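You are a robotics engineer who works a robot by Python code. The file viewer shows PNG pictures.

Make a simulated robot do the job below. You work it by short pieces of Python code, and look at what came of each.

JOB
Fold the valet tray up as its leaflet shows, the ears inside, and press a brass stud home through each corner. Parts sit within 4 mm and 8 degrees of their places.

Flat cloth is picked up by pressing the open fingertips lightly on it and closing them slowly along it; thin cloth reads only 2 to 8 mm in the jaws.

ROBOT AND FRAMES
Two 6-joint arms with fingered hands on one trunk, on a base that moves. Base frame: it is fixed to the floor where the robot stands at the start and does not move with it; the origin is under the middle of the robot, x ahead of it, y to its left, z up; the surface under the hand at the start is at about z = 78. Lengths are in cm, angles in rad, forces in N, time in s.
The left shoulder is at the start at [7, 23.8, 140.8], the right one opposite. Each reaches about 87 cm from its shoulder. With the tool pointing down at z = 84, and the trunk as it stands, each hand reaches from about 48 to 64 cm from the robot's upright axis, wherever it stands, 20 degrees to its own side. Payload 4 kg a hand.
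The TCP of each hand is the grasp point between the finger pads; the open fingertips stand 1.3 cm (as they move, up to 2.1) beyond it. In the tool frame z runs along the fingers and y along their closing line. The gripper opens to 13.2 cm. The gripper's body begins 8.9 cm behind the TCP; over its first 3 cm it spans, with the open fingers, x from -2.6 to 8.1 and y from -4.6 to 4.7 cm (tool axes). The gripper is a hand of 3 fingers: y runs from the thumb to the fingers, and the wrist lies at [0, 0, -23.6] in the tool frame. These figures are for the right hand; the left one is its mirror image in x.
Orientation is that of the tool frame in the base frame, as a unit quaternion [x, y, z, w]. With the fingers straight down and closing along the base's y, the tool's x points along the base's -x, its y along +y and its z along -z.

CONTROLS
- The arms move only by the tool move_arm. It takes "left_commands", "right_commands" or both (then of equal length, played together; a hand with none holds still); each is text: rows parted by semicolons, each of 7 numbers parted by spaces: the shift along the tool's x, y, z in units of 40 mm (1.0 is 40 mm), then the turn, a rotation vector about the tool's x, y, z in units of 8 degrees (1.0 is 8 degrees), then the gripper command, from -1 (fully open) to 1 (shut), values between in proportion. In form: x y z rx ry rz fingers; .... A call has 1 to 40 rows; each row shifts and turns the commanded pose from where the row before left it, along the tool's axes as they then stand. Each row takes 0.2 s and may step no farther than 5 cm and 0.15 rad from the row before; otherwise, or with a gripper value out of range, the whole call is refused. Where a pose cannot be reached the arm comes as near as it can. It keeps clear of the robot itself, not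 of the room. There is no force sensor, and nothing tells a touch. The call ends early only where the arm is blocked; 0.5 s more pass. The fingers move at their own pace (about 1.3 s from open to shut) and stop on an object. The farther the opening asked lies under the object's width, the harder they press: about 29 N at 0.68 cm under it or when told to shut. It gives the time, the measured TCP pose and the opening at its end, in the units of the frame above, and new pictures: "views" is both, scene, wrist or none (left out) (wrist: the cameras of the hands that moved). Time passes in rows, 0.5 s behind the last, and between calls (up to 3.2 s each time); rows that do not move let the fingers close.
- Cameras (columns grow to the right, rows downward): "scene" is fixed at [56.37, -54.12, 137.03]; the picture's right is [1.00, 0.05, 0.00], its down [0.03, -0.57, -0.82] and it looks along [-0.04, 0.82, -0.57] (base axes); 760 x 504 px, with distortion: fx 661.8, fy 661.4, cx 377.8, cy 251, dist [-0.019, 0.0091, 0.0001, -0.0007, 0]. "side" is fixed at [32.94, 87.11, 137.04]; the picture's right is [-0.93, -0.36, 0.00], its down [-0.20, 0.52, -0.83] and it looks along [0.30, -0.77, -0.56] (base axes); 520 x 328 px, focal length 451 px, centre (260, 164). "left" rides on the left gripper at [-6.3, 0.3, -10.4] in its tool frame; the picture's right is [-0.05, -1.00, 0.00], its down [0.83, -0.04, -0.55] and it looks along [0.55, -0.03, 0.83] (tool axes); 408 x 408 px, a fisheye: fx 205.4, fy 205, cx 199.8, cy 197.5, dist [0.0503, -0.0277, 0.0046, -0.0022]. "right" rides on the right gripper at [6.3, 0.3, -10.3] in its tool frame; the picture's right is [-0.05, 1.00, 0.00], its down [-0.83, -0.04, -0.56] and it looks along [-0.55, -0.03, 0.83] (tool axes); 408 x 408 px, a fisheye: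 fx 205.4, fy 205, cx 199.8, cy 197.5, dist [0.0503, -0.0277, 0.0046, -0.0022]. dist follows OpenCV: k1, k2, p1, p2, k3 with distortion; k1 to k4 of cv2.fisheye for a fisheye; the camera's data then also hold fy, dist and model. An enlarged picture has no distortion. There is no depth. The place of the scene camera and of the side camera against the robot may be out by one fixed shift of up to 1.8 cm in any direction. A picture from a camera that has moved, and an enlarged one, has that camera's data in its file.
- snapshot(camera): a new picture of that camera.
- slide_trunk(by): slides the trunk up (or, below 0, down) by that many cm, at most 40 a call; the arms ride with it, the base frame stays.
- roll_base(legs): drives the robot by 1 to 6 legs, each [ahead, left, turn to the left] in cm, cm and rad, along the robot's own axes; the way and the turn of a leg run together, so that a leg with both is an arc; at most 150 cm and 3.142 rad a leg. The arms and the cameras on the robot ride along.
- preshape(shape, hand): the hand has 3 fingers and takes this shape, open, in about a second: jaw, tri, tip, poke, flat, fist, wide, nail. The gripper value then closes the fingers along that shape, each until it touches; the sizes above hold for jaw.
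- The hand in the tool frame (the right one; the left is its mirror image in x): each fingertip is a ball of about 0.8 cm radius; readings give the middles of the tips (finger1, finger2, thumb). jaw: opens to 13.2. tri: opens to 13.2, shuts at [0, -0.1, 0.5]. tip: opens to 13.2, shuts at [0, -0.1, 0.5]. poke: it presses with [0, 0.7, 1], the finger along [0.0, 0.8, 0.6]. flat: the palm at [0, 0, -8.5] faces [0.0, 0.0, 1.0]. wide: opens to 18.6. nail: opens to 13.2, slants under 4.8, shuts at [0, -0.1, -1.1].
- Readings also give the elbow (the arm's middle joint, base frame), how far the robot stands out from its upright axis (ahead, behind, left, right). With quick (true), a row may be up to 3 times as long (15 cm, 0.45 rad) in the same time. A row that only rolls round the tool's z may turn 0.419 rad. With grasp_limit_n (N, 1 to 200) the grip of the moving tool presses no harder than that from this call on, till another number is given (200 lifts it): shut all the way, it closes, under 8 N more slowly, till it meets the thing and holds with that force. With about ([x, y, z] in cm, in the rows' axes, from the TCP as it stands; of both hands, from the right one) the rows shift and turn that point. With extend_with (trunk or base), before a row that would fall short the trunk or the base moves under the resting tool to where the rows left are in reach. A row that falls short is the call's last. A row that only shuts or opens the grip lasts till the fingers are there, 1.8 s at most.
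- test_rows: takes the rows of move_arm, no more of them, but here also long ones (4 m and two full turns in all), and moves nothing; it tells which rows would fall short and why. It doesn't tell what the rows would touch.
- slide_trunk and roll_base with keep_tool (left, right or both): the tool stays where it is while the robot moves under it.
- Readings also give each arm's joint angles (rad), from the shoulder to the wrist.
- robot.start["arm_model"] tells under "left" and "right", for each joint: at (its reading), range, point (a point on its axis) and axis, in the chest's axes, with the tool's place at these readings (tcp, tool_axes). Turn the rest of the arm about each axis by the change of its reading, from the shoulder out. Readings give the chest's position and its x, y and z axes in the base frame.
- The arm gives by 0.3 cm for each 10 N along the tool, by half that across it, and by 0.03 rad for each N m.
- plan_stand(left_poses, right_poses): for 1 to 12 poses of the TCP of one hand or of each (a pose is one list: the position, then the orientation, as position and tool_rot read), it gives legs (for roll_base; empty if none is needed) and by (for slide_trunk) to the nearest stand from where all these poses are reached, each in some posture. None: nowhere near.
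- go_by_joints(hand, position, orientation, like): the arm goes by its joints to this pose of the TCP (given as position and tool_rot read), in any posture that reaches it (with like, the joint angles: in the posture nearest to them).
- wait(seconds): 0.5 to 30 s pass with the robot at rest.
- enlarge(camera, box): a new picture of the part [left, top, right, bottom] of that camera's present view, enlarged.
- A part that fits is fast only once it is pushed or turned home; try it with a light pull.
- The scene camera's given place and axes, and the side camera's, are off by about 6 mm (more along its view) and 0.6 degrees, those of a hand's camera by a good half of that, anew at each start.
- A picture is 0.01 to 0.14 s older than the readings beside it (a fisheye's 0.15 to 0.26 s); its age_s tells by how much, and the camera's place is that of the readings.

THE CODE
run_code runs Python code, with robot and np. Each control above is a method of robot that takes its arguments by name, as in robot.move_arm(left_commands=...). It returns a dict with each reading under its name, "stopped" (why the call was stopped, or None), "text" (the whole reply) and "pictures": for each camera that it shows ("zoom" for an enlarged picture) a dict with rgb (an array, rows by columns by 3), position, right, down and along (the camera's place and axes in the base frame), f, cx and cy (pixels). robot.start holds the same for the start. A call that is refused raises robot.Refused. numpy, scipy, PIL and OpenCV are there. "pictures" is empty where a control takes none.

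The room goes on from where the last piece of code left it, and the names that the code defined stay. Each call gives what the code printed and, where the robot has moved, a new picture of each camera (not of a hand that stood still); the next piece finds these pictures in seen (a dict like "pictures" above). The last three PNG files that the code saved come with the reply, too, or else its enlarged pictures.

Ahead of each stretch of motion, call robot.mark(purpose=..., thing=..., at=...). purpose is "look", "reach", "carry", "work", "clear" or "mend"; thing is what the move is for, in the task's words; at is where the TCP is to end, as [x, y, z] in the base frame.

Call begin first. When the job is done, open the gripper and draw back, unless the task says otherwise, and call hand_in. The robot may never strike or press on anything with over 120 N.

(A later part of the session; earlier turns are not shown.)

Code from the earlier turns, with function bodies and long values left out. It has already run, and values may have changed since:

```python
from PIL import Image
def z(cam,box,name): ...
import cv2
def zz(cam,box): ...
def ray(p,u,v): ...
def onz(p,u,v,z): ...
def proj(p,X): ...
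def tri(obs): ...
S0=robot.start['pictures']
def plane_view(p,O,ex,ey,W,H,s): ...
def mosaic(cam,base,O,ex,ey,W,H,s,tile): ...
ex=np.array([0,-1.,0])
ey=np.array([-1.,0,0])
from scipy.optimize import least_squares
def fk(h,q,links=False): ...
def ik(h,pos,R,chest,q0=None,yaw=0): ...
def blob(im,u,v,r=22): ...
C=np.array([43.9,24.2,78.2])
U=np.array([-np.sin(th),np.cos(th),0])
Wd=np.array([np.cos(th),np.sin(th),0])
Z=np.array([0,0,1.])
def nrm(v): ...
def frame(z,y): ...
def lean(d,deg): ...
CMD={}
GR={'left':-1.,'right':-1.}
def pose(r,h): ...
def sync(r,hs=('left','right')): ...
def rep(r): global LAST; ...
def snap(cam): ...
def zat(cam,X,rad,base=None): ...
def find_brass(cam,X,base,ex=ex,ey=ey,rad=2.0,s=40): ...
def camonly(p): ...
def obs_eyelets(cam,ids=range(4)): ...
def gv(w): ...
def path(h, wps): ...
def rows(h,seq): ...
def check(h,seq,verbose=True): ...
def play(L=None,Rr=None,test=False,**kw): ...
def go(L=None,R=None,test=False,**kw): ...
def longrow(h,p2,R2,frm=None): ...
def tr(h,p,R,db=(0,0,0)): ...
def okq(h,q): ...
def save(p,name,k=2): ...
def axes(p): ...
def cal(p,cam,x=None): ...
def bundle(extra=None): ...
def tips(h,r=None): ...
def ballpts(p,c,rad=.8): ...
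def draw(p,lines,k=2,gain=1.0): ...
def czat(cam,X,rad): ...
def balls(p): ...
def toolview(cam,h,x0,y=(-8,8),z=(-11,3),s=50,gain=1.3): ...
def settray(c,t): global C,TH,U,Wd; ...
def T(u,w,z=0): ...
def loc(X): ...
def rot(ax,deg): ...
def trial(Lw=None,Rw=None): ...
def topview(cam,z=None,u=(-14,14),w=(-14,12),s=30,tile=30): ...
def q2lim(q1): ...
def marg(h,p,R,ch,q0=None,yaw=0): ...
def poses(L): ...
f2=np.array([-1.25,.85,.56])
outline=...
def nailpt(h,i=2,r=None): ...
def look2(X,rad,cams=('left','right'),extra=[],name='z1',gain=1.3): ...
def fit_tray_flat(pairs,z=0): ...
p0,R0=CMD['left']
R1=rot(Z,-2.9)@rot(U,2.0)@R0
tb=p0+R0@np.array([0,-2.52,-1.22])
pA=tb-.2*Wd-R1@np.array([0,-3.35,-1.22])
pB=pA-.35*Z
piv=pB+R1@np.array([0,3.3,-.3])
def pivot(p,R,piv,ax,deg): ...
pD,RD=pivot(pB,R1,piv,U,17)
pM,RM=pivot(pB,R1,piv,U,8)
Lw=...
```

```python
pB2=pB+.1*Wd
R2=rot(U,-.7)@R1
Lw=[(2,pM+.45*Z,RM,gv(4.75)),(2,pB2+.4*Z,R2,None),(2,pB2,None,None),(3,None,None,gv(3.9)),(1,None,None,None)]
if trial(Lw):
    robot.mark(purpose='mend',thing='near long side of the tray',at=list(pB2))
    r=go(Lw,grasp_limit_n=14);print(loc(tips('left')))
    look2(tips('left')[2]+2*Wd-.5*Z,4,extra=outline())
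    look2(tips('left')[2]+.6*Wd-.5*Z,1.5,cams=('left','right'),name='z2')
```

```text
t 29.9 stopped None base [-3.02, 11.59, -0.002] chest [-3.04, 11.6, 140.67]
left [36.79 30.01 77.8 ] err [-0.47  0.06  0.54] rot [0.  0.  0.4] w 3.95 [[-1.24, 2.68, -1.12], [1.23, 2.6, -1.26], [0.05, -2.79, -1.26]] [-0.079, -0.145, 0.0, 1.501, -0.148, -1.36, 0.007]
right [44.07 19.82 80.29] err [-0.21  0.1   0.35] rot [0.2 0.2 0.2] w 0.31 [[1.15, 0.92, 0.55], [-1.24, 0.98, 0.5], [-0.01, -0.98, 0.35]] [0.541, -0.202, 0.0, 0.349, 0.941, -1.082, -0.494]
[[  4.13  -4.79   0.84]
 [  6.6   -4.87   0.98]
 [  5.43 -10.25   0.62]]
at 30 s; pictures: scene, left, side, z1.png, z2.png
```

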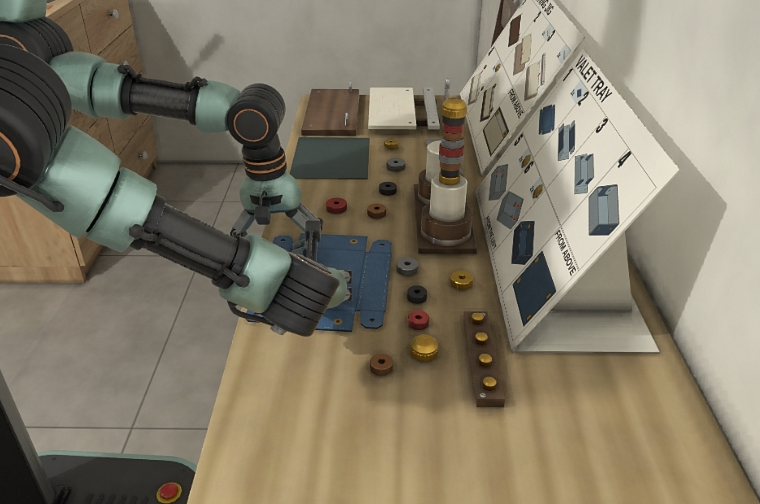

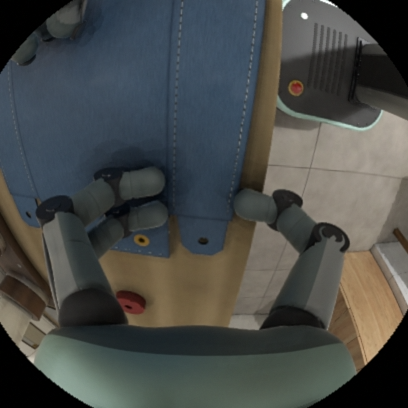

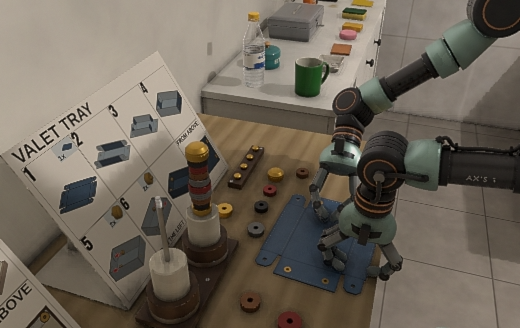

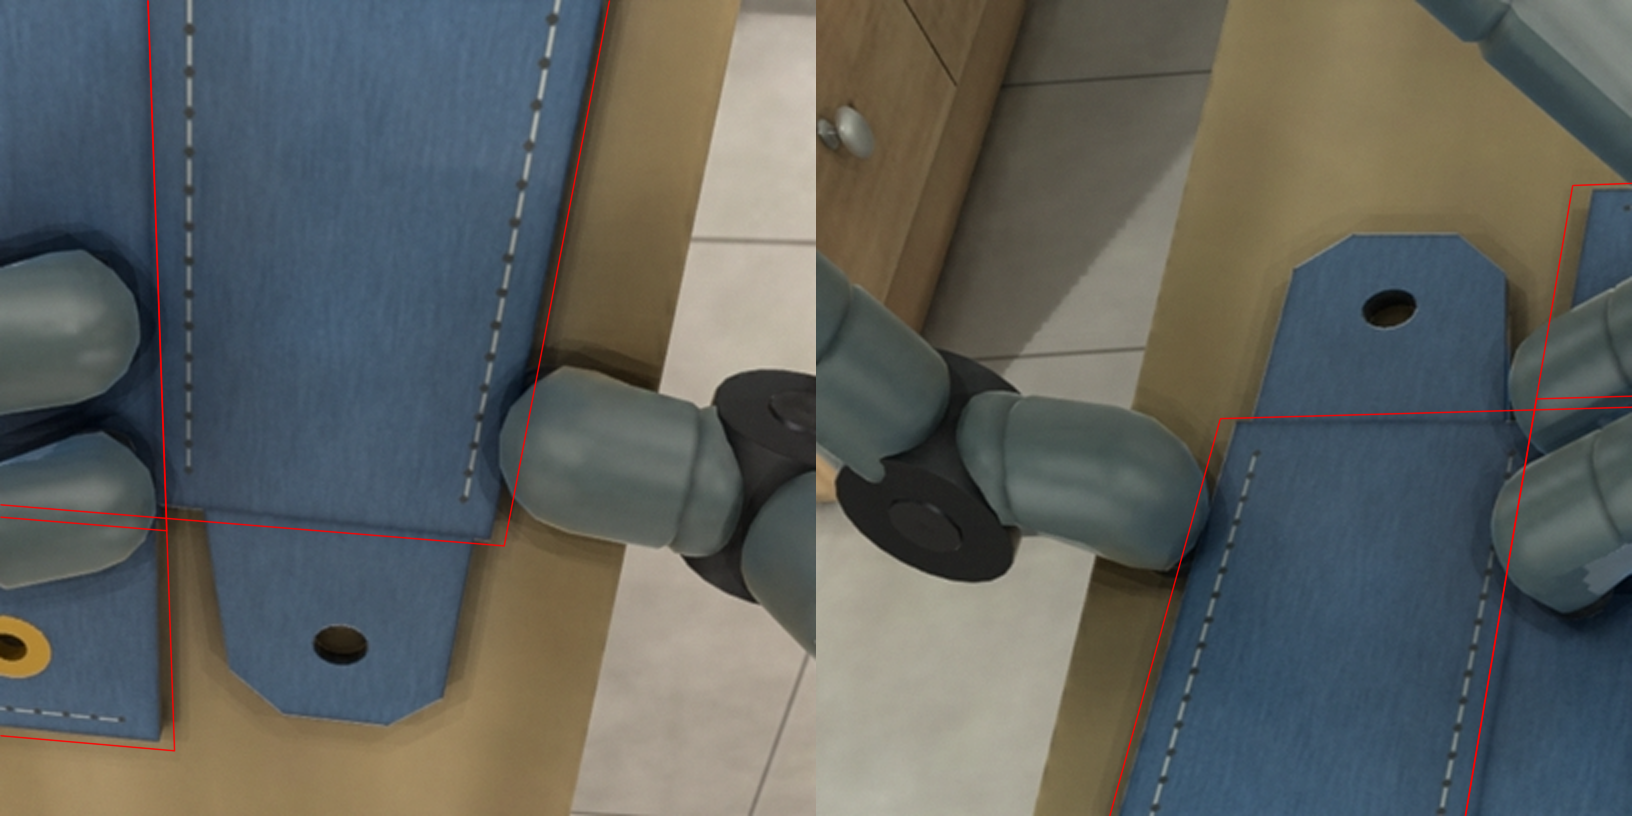

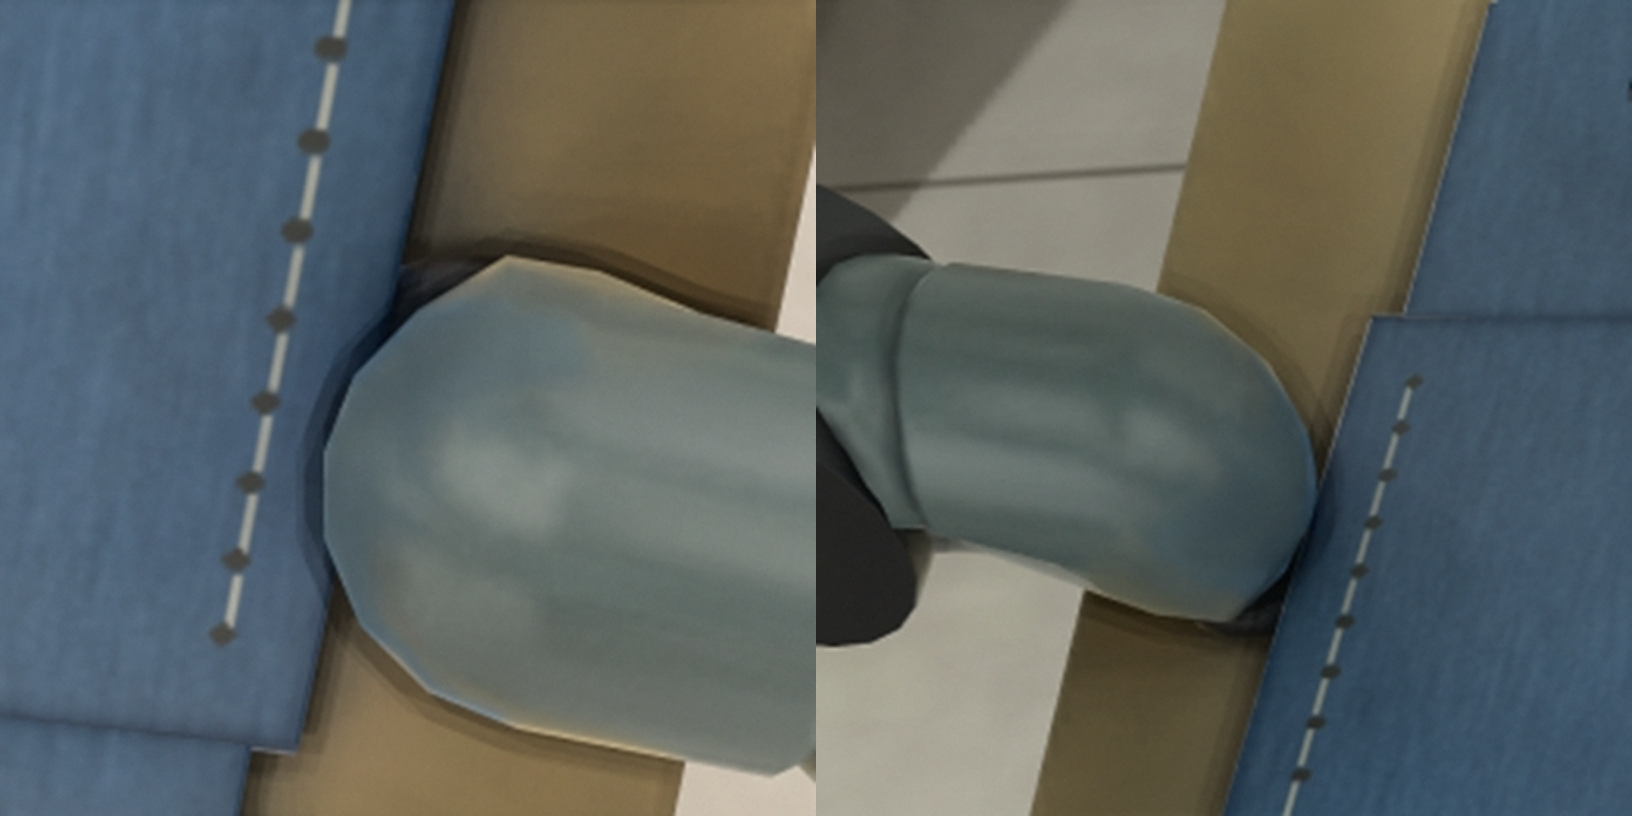

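```python
p0,R0=CMD['left']
piv=p0+R0@np.array([0,2.9,-.3])+.4*Z
pM,RM=pivot(p0,R0,piv,U,10)
Lw=[(5,pM,RM,gv(3.55))]
if trial(Lw):
    robot.mark(purpose='work',thing='near long side of the tray',at=list(pM))
    r=go(Lw);print(loc(tips('left')))
    look2(tips('left')[2]+2*Wd-.5*Z,4,extra=outline())
    look2(tips('left')[2]+.6*Wd-.5*Z,1.5,cams=('left','right'),name='z2')
```

```text
t 31.5 stopped None base [-3.01, 11.59, -0.002] chest [-2.86, 11.57, 140.68]
left [37.06 29.91 78.18] err [-0.08 -0.04  0.41] rot [-0.1 -0.2  0.3] w 3.42 [[-1.19, 2.48, -1.08], [1.29, 2.39, -1.05], [0.05, -2.74, -1.19]] [0.047, -0.131, 0.0, 1.381, -0.127, -1.531, 0.019]
right [44.16 19.92 80.47] err [-0.12  0.2   0.53] rot [ 0.1 -0.   0.2] w 0.26 [[1.15, 0.92, 0.55], [-1.11, 1.01, 0.59], [-0.01, -0.98, 0.35]] [0.541, -0.202, 0.0, 0.354, 0.941, -1.082, -0.494]
[[ 4.08 -4.54  0.75]
 [ 6.56 -4.63  0.73]
 [ 5.34 -9.72  1.4 ]]
at 31 s; pictures: scene, left, side, z1.png, z2.png
```

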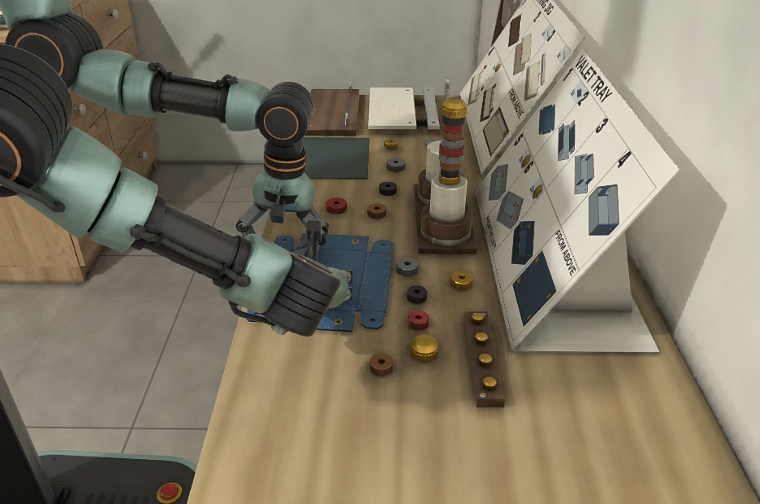

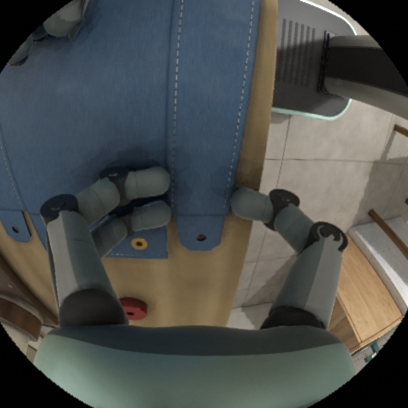

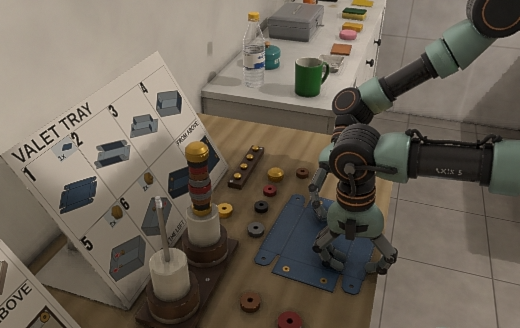

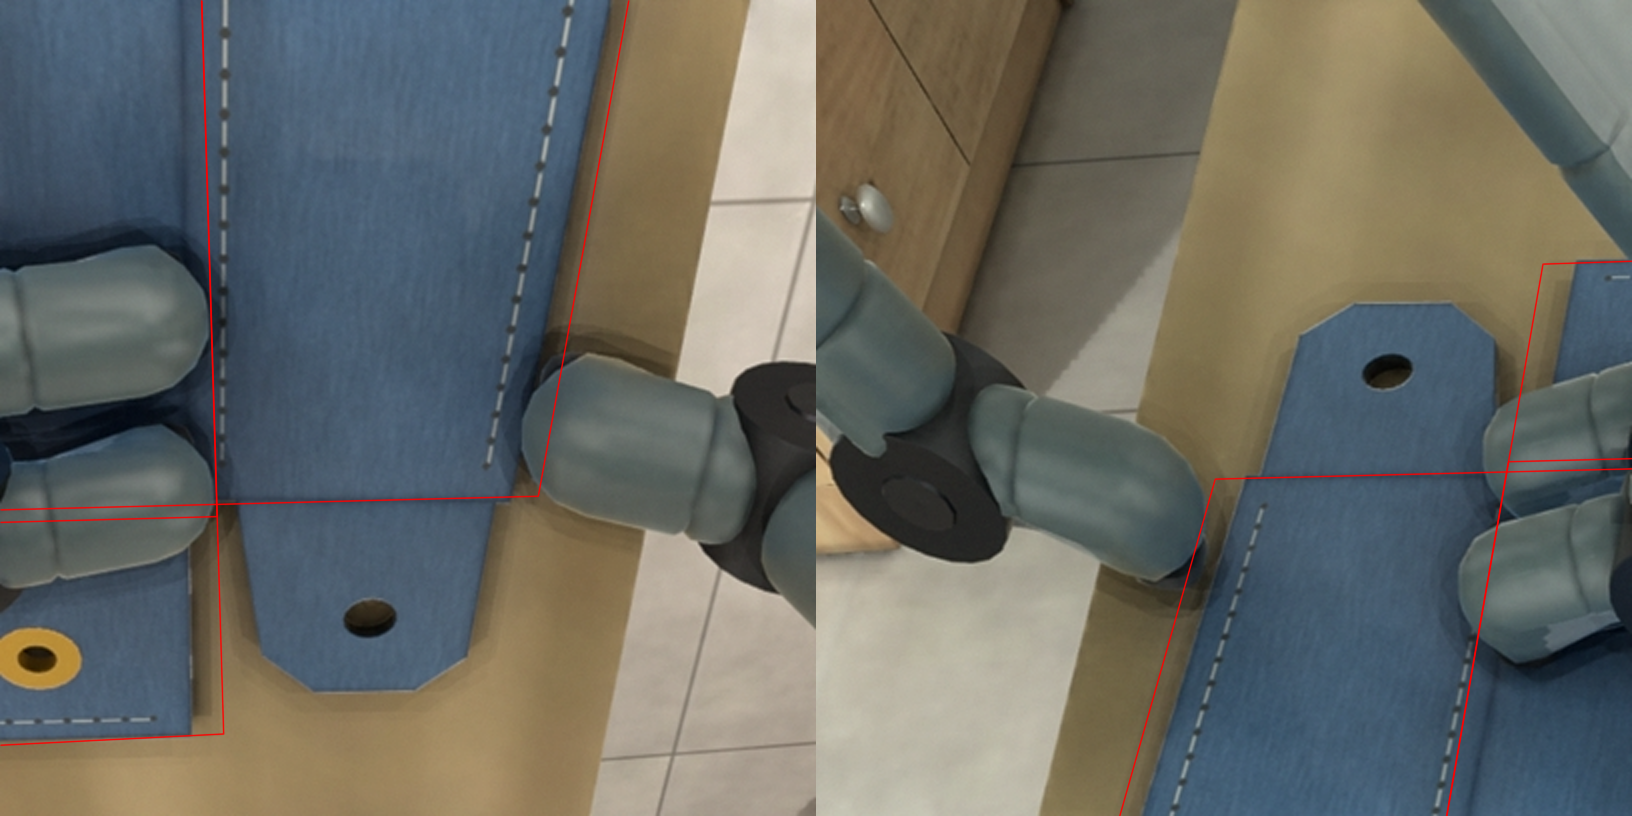

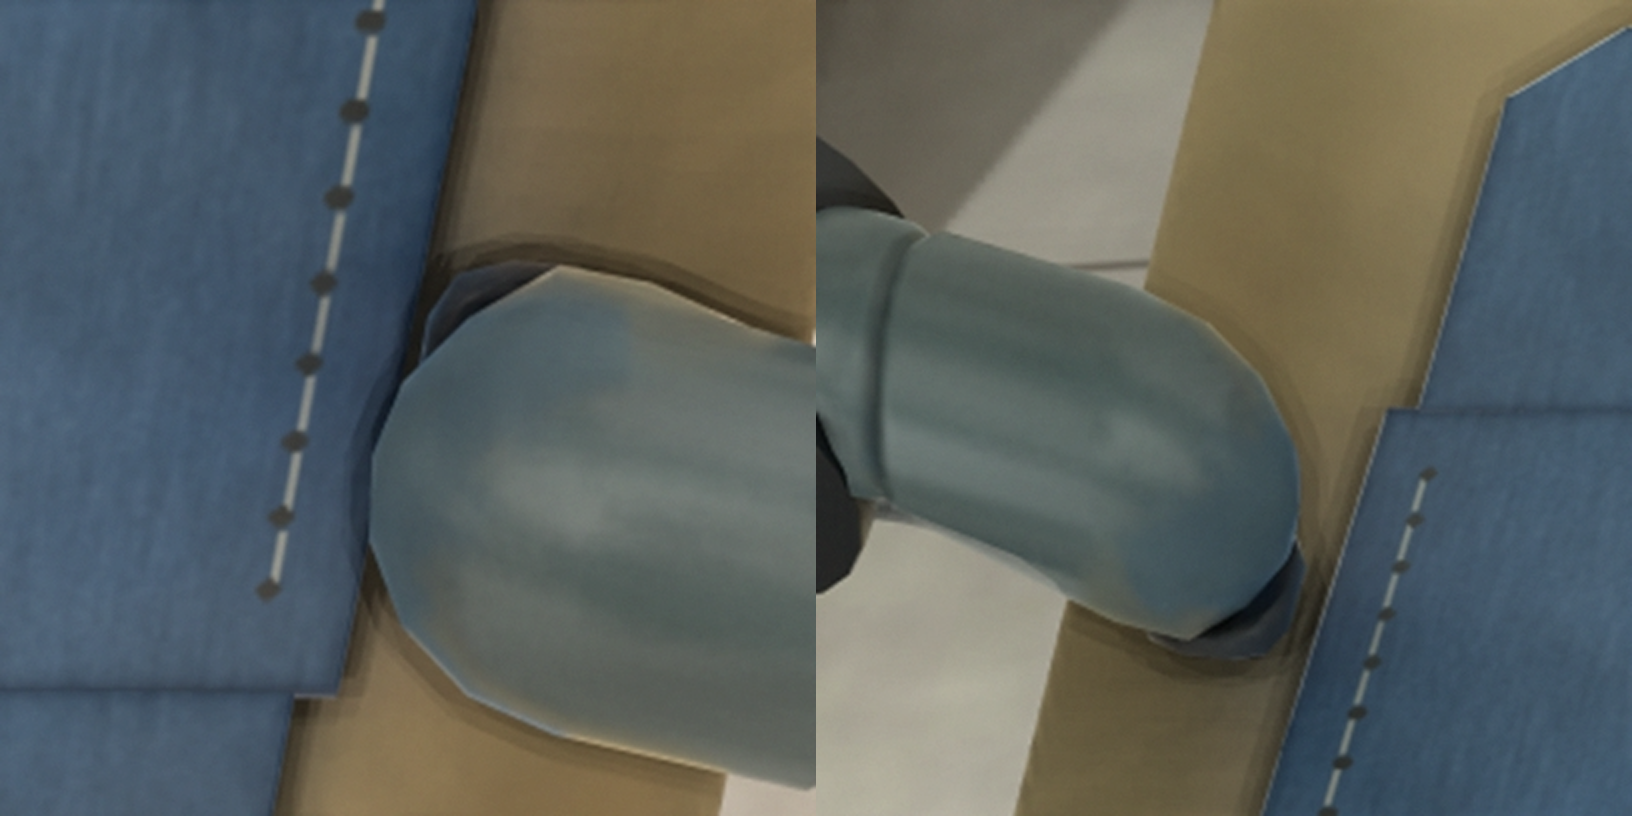

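```python
fit_tray_flat([('side',[0,2]),('right',[1,3,0]),('scene',[0,1])])
def worldtop(cam,z,x=(28,72),y=(-4,52),s=20,p=None):
    p=p or cal(snap(cam),cam);O=np.array([x[1],y[1],z]);im=plane_view(p,O,ex,ey,y[1]-y[0],x[1]-x[0],s).copy()
    for a in range(int(np.ceil(x[0]/5))*5,int(x[1])+1,5):
        for b in range(int(np.ceil(y[0]/5))*5,int(y[1])+1,5):
            q=(int((y[1]-b)*s),int((x[1]-a)*s));cv2.circle(im,q,2,(255,0,0),-1)
            if a%10==0 and b%10==0: cv2.putText(im,'%d,%d'%(a,b),(q[0]+3,q[1]-3),0,.4,(255,255,255),1)
    return im
Image.fromarray(worldtop('scene',78.0,p=cal(S0['scene'],'scene'))).save('z1.png')
Image.fromarray(worldtop('side',78.0,p=cal(S0['side'],'side'))).save('z2.png')
scc=cal(S0['scene'],'scene');sdc=cal(S0['side'],'side')
for n,a,b in[('grey',(407,262),(255.5,228)),('black',(416.5,291),(261.5,205)),('red',(418.5,316.5),(269.5,189)),('brown2',(376.5,209),(250,299))]:
    print(n,tri([(scc,*a),(sdc,*b)]))
```

```text
side 0 [9.84 3.81 0.  ]
side 2 [10.02 -2.97  0.  ]
right 1 [-10.17   3.37   0.  ]
right 3 [-10.    -3.41   0.  ]
right 0 [9.81 3.87 0.  ]
scene 0 [9.84 3.85 0.  ]
scene 1 [-10.13   3.31   0.  ]
[ 4.4349e+01  2.4518e+01 -2.9000e-02] 0.04
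grey (array([56.48336675, 27.66486621, 79.26242605]), [0.02, 0.02])
black (array([57.95710381, 20.70670944, 79.15233608]), [0.02, 0.02])
red (array([58.28231073, 15.08099745, 79.14752765]), [0.0, 0.0])
brown2 (array([51.06390684, 43.39121221, 79.12446092]), [0.05, 0.05])
at 31 s; pictures: z1.png, z2.png
```

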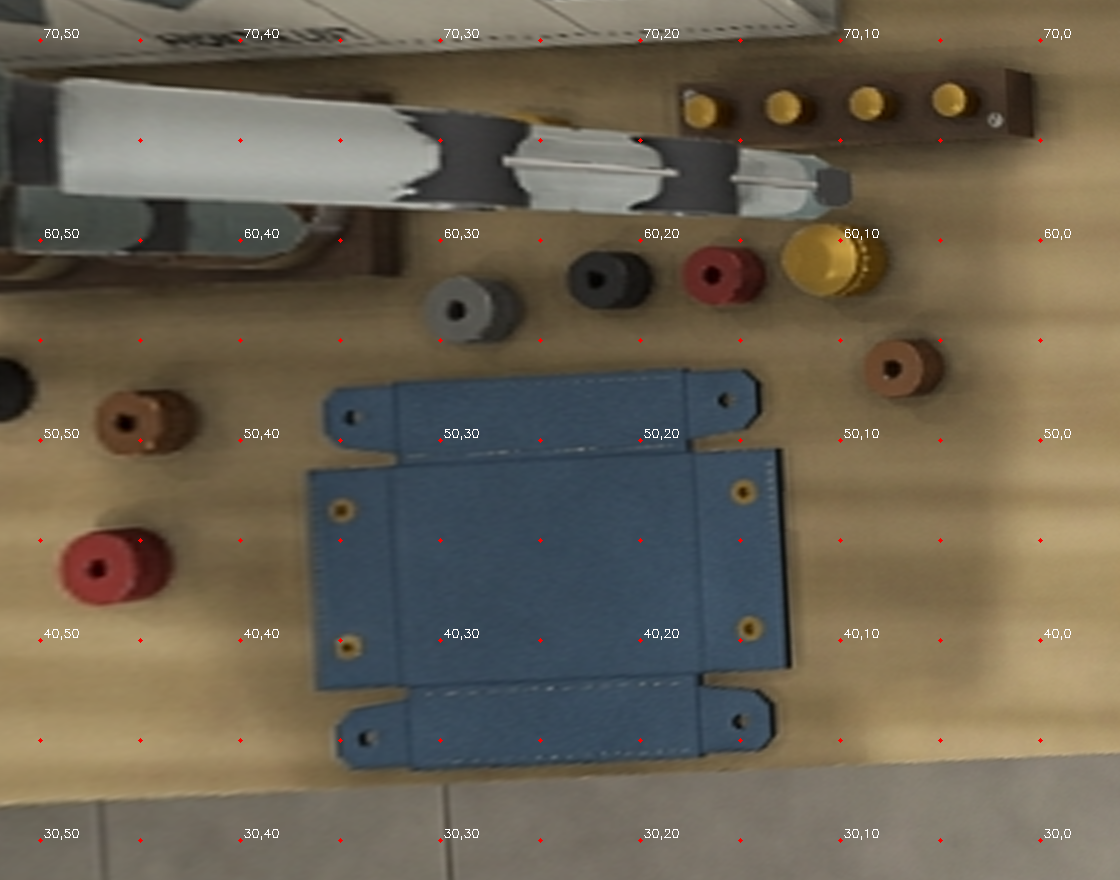

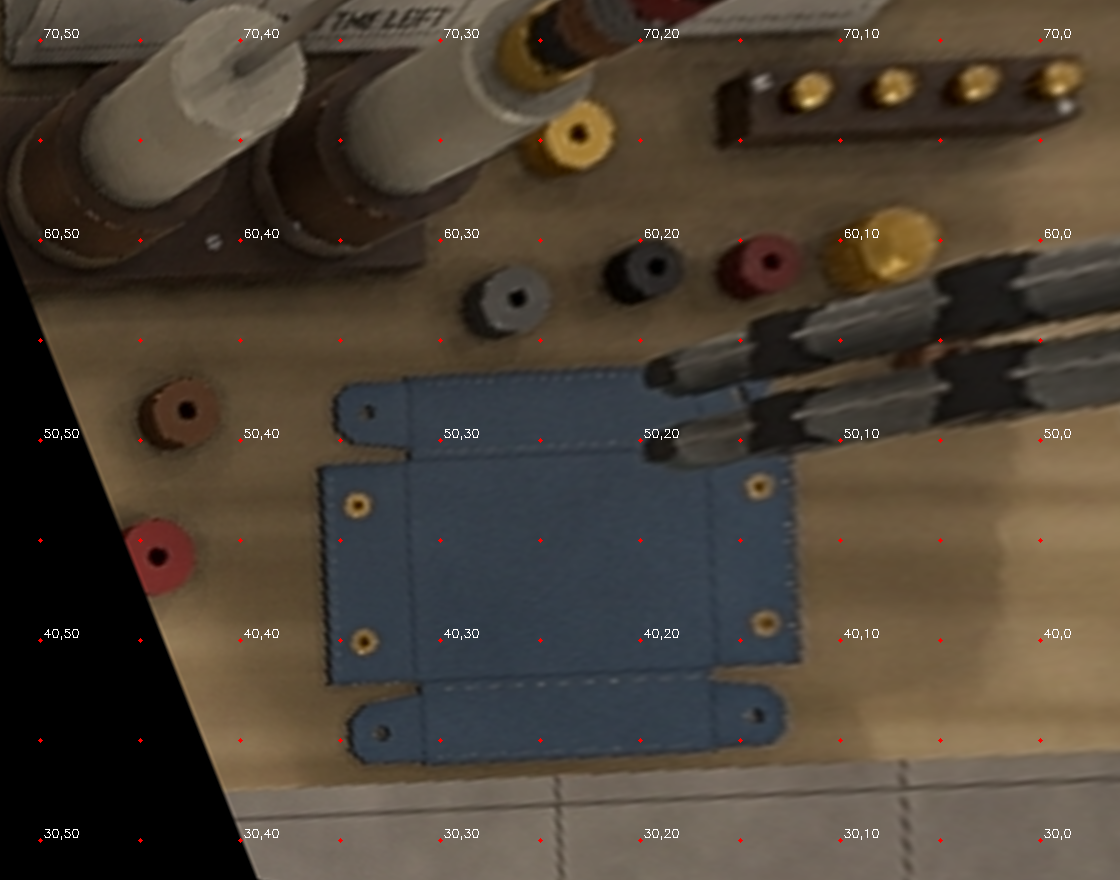

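```python
pR,RR=CMD['right'];c=tips('right')[1];print(c.round(2))
sh=np.array([42.9-c[0],0,0])
Rw=[(2,pR+.7*Z,None,None),(4,pR+.7*Z+sh,None,None),(3,pR+sh+.05*Z,None,None)]
RP=rot(U,4)@frame(-Z,Wd)
pP=T(8.4,10.8,2.2)-RP@np.array([0,4.8,1.0])
p0,R0=CMD['left']
Lw=[(2,p0+2.5*Z,None,None),(5,pP+1.5*Z-1*Wd,RP,gv(8)),(2,pP,None,None)]
if trial(Lw,Rw):
    robot.mark(purpose='reach',thing='valet tray',at=list(pP))
    r=go(Lw,Rw,grasp_limit_n=200);print(loc(tips('left')),loc(tips('right')))
    look2(tips('left')[:2].mean(0),4,extra=outline(),cams=('left','side'))
    Image.fromarray(toolview('scene','left',-1.2,y=(-8,9),z=(-10,4),s=50)).save('z2.png')
```

```text
[45.18 19.83 79.22]
right hand would fall short: row 4, 5, 6 (row 4: the arm would meet the robot's body; short by 0.8 cm and 0.0 rad; no clear posture reaches the last pose from here; it does with the base 7.1 cm ahead and 7.1 to the left; with extend_with the robot looks for a place from which the rows are in reach)
left fingertips at the last pose, as now bent (base frame): [[52.9, 31.6, 82.8], [52.9, 34.0, 82.8], [47.8, 32.9, 83.3]]
right fingertips at the last pose, as now bent (base frame): [[42.6, 20.9, 80.9], [42.8, 19.7, 78.8], [40.8, 20.1, 80.0]]
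at 31 s; pictures: scene, side
```

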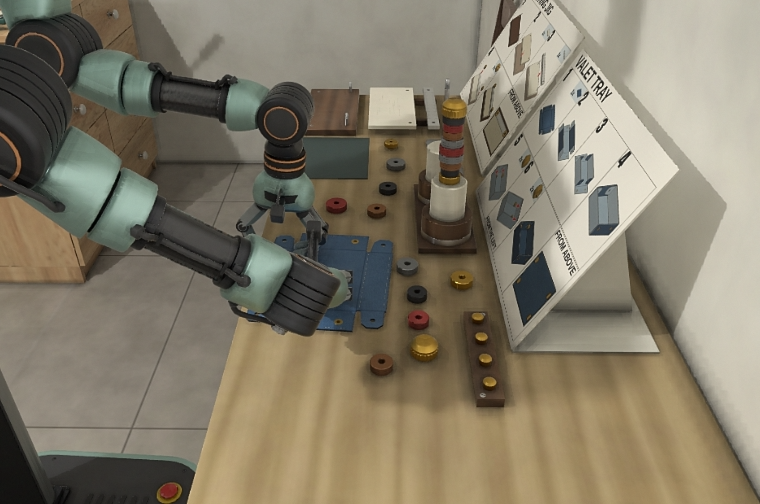

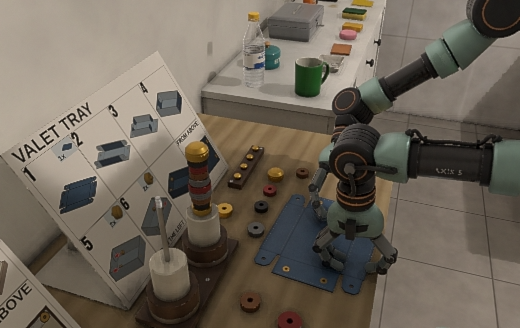

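```python
for dl in(3,4,5,6):
    Rn=rot([1,0,0],dl)@RR;pn=pR+RR@f2-Rn@f2+sh+np.array([0,-.2,0])
    Rw=[(2,pR+.7*Z,None,None),(4,pn+.7*Z,Rn,None),(3,pn+.05*Z,None,None)]
    ok=trial(Lw,Rw);print(dl,ok)
    if ok: break
if ok:
    robot.mark(purpose='reach',thing='valet tray',at=list(pP))
    r=go(Lw,Rw,grasp_limit_n=200);print(loc(tips('left')),loc(tips('right')))
    look2(tips('left')[:2].mean(0),4,extra=outline(),cams=('left','side'))
    Image.fromarray(toolview('scene','left',-1.2,y=(-8,9),z=(-10,4),s=50)).save('z2.png')
```

```text
right hand would fall short: row 5 (row 5: the arm would meet the robot's body; short by 0.8 cm and 0.017 rad; another posture of the arm reaches the last pose; with extend_with the robot looks for a place from which the rows are in reach)
left fingertips at the last pose, as now bent (base frame): [[52.9, 31.6, 82.8], [52.9, 34.0, 82.8], [47.8, 32.9, 83.3]]
right fingertips at the last pose, as now bent (base frame): [[42.6, 20.6, 80.9], [42.8, 19.5, 78.8], [40.8, 19.8, 80.0]]
3 False
right hand would fall short: row 5 (row 5: the arm would meet the robot's body; short by 0.7 cm and 0.017 rad; another posture of the arm reaches the last pose; with extend_with the robot looks for a place from which the rows are in reach)
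left fingertips at the last pose, as now bent (base frame): [[52.9, 31.6, 82.8], [52.9, 34.0, 82.8], [47.8, 32.9, 83.3]]
right fingertips at the last pose, as now bent (base frame): [[42.6, 20.6, 81.0], [42.8, 19.5, 78.9], [40.8, 19.8, 80.0]]
4 False
5 True
t 33.8 stopped None base [-3.02, 11.59, -0.002] chest [-2.66, 11.71, 140.85]
left [50.46 32.98 81.89] err [-0.21  0.24  0.11] rot [0.2 0.1 0.3] w 7.91 [[-1.27, 4.83, 0.43], [1.16, 4.76, 0.51], [-0.02, -4.93, 0.33]] [0.469, -0.049, 0.0, 0.941, -0.047, -1.48, 0.007]
right [41.88 19.64 80.24] err [-0.12  0.24  0.24] rot [0.1 0.1 0.2] w 0.31 [[1.15, 0.92, 0.55], [-1.28, 0.82, 0.53], [-0.01, -0.98, 0.35]] [0.431, -0.183, 0.0, 0.475, 1.018, -1.155, -0.539]
[[ 7.39 10.65  2.86]
 [ 9.82 10.57  2.79]
 [ 8.59  0.92  3.67]] [[-3.84 -1.49  2.72]
 [-5.05 -1.49  0.62]
 [-4.73 -3.33  1.81]]
at 34 s; pictures: scene, right, left, side, z2.png
```

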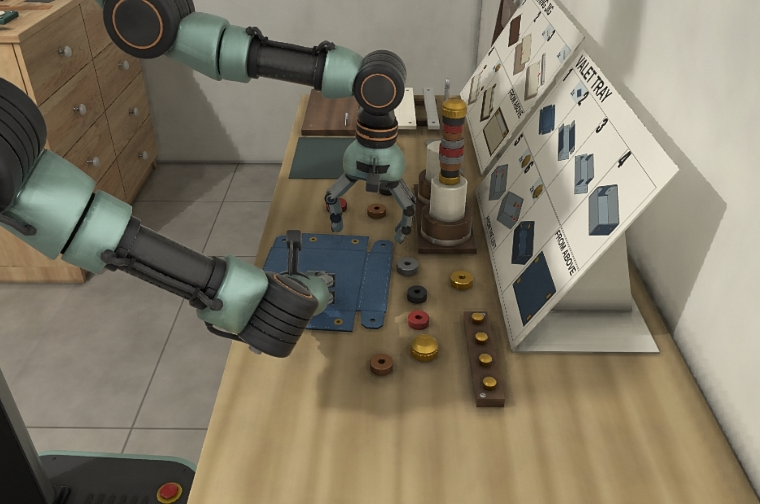

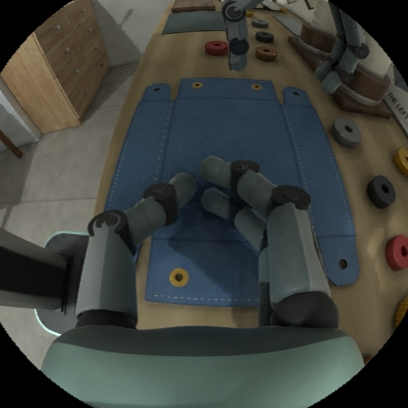

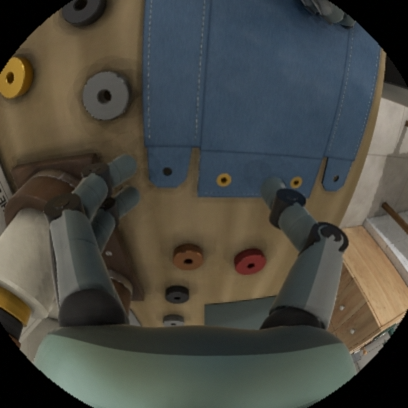

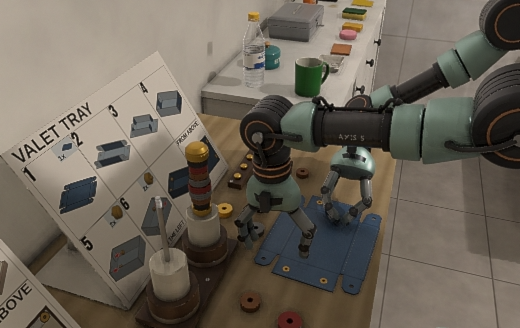

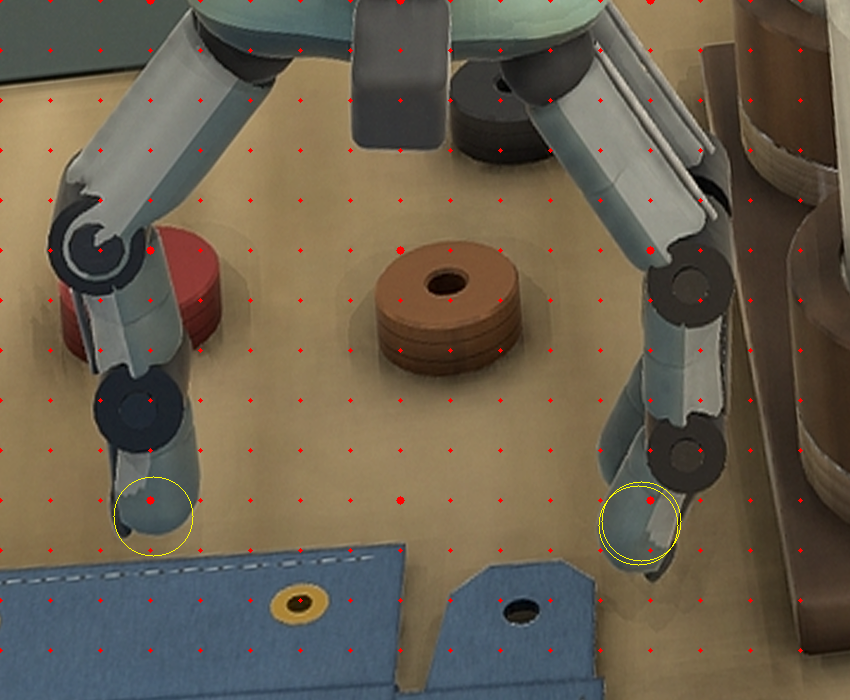

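```python
PV=np.array([42.9,19.6,78.25])
p0,R0=CMD['left'];pd=p0-2.0*Z-.1*Wd;pe=pd-.6*Wd
ft=np.array([0,4.8,1.3])
def arcpose(a):
    ex_=np.interp(a,[35,94],[0,10]);R=rot(U,ex_)@R0;p=pe+R0@ft-R@ft
    return pivot(p,R,PV,Z,a)
U0,W0=U.copy(),Wd.copy()
seq=path('left',[(3,pd,None,None),(2,pe,None,None)])+[(*arcpose(a),GR['left']) for a in np.linspace(3,33,6)]
rest=[(*arcpose(a),GR['left']) for a in np.linspace(39,94,10)]
t=robot.test_rows(left_commands=rows('left',seq+rest))['text'];print(t[:400])
if t.startswith('every'):
    robot.mark(purpose='work',thing='valet tray',at=list(rest[-1][0]))
    r=play(seq);print(tips('left').round(2),tips('right').round(2))
    Image.fromarray(worldtop('scene',78.25)).save('z1.png')
    look2(tips('left')[:2].mean(0),4,cams=('left','right'),name='z2')
```

```text
every row is in reach
left fingertips at the last pose, as now bent (base frame): [[30.0, 30.7, 79.1], [27.6, 30.5, 79.1], [29.3, 21.2, 81.5]]
t 36.5 stopped None base [-3.02, 11.59, -0.002] chest [-2.82, 11.71, 140.67]
left [41.36 34.58 79.96] err [-0.31  0.09  0.18] rot [0.4 0.1 0.2] w 8.07 [[-1.27, 4.83, 0.43], [1.16, 4.76, 0.51], [-0.02, -4.93, 0.33]] [0.141, 0.0, 0.0, 1.34, 0.03, -1.539, 0.552]
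right [41.86 19.6  80.27] err [-0.14  0.2   0.27] rot [0.3 0.2 0.2] w 0.26 [[1.15, 0.92, 0.55], [-1.28, 0.82, 0.53], [-0.01, -0.98, 0.35]] [0.438, -0.183, 0.0, 0.464, 1.021, -1.154, -0.543]
[[46.1  36.01 79.2 ]
 [44.77 38.04 79.14]
 [37.16 31.98 79.96]] [[42.73 20.69 81.01]
 [42.69 19.48 78.9 ]
 [40.87 19.85 80.09]]
at 37 s; pictures: scene, left, side, z1.png, z2.png
```

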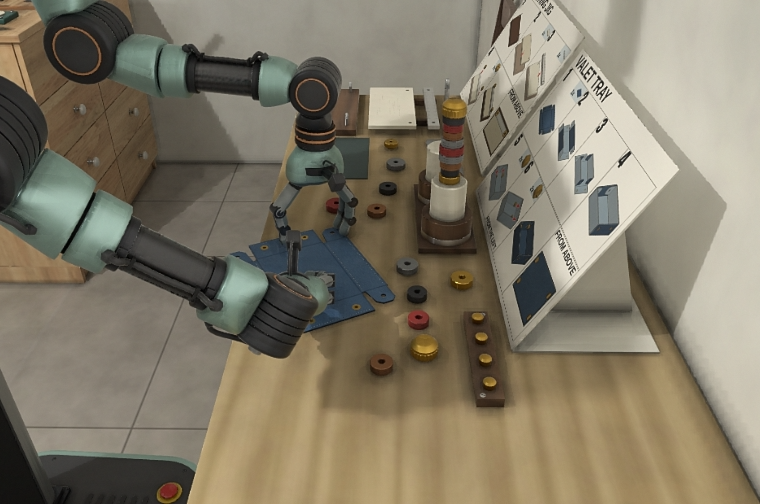

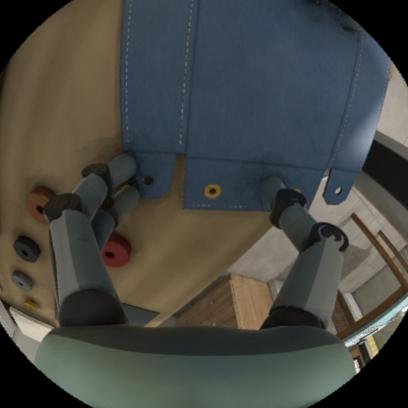

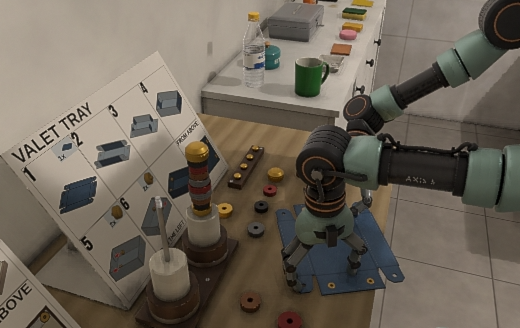

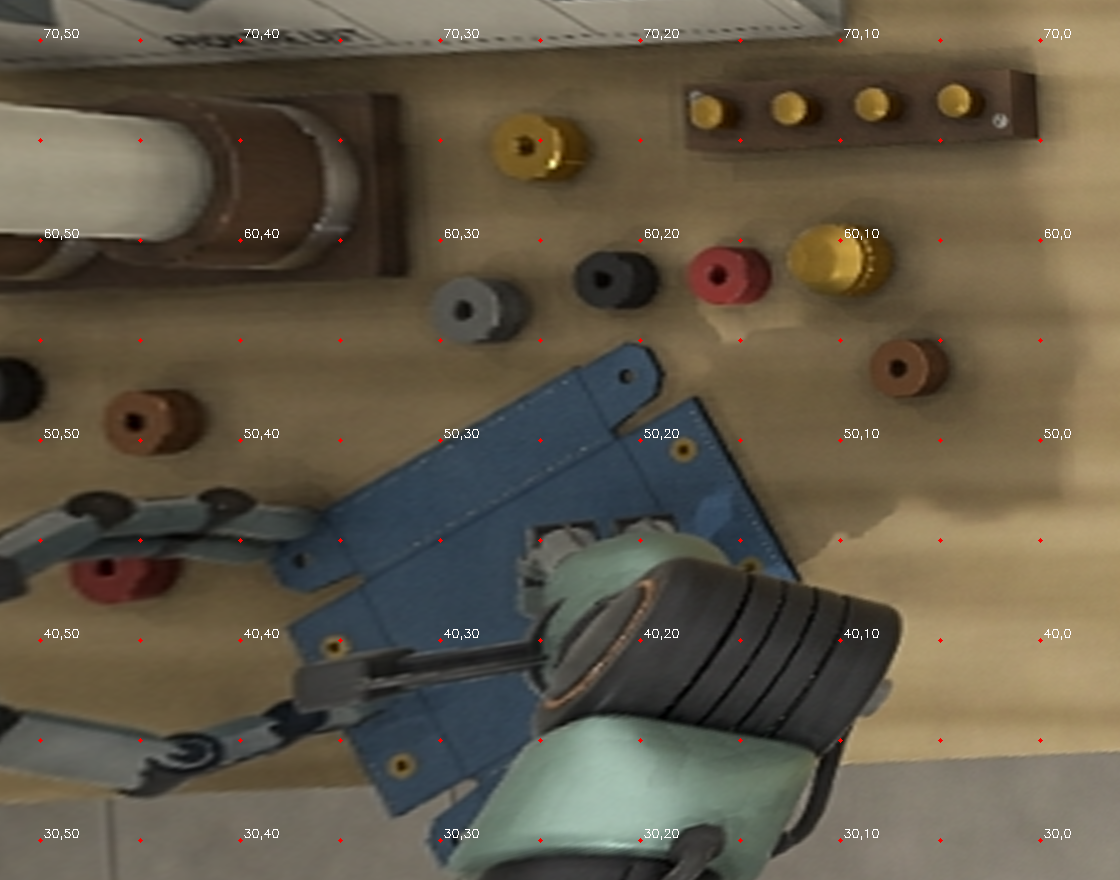

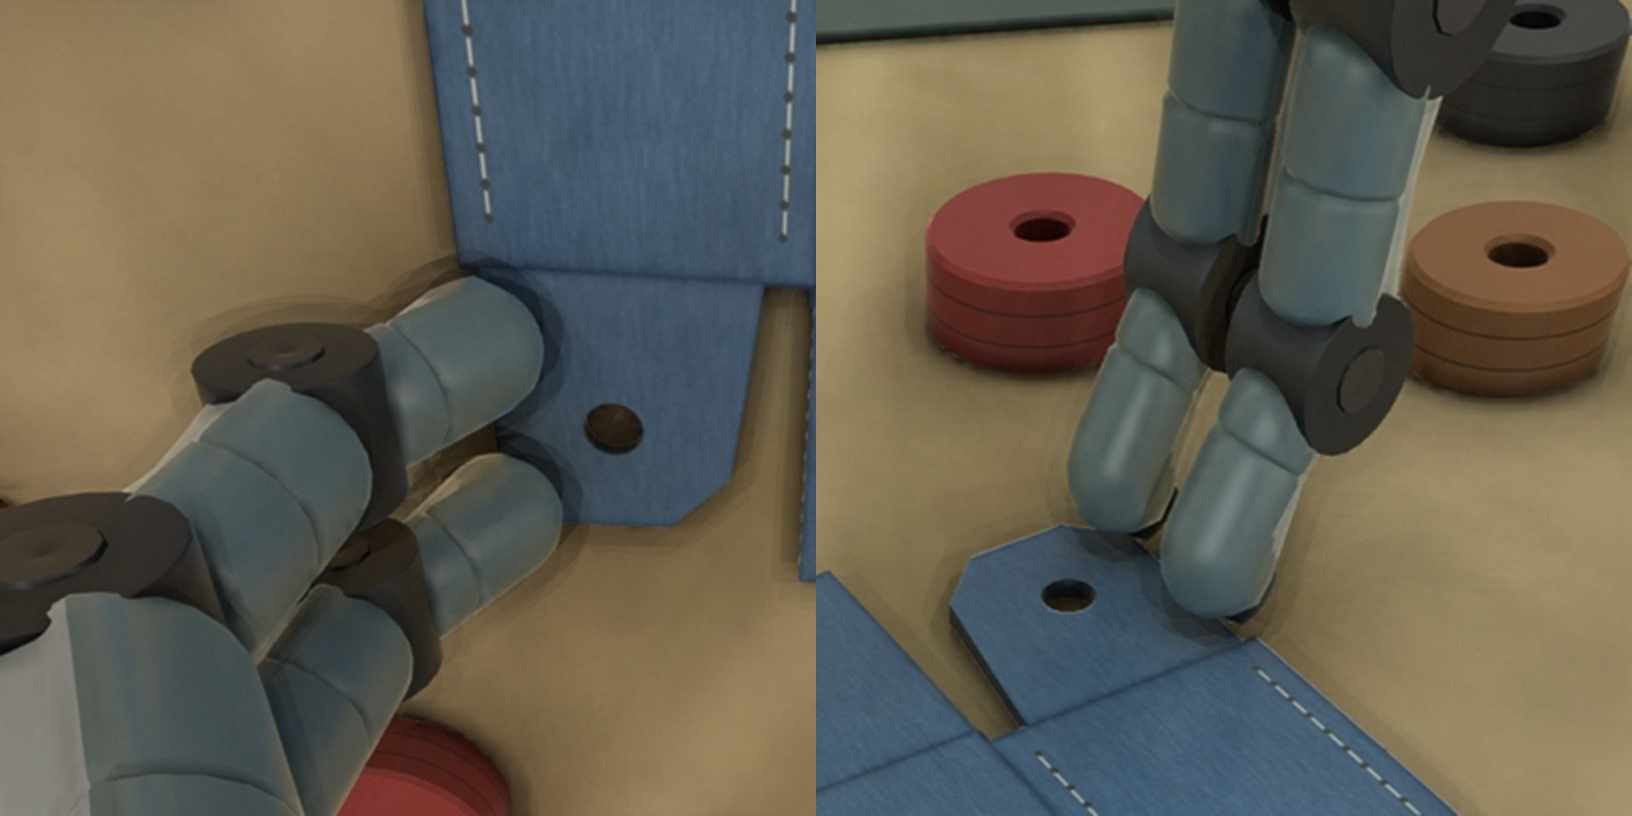

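```python
r=play(rest);print(tips('left').round(2),tips('right').round(2))
Image.fromarray(np.hstack([worldtop('side',78.25,x=(22,56),y=(4,40),s=22),worldtop('left',78.25,x=(22,56),y=(4,40),s=22)])).save('z1.png')
look2(tips('left')[:2].mean(0),4,cams=('left','right'),name='z2')
```

```text
t 39.0 stopped None base [-3.02, 11.59, -0.002] chest [-2.9, 11.54, 140.75]
left [29.06 26.11 80.77] err [-0.21  0.02  0.2 ] rot [0.4 0.2 0.8] w 8.05 [[-1.21, 4.84, 0.48], [1.14, 4.55, 0.48], [-0.02, -4.93, 0.33]] [-0.298, -0.131, 0.0, 1.784, 0.113, -1.482, 1.576]
right [41.87 19.52 80.44] err [-0.13  0.12  0.44] rot [-0.  -0.1  0.1] w 0.31 [[1.15, 0.92, 0.55], [-1.18, 0.97, 0.46], [-0.01, -0.98, 0.35]] [0.44, -0.182, 0.0, 0.463, 1.021, -1.152, -0.543]
[[30.02 30.76 79.17]
 [27.68 30.35 79.24]
 [29.35 21.25 81.6 ]] [[42.74 20.61 81.17]
 [42.85 19.39 79.19]
 [40.88 19.77 80.25]]
at 39 s; pictures: scene, left, side, z1.png, z2.png
```

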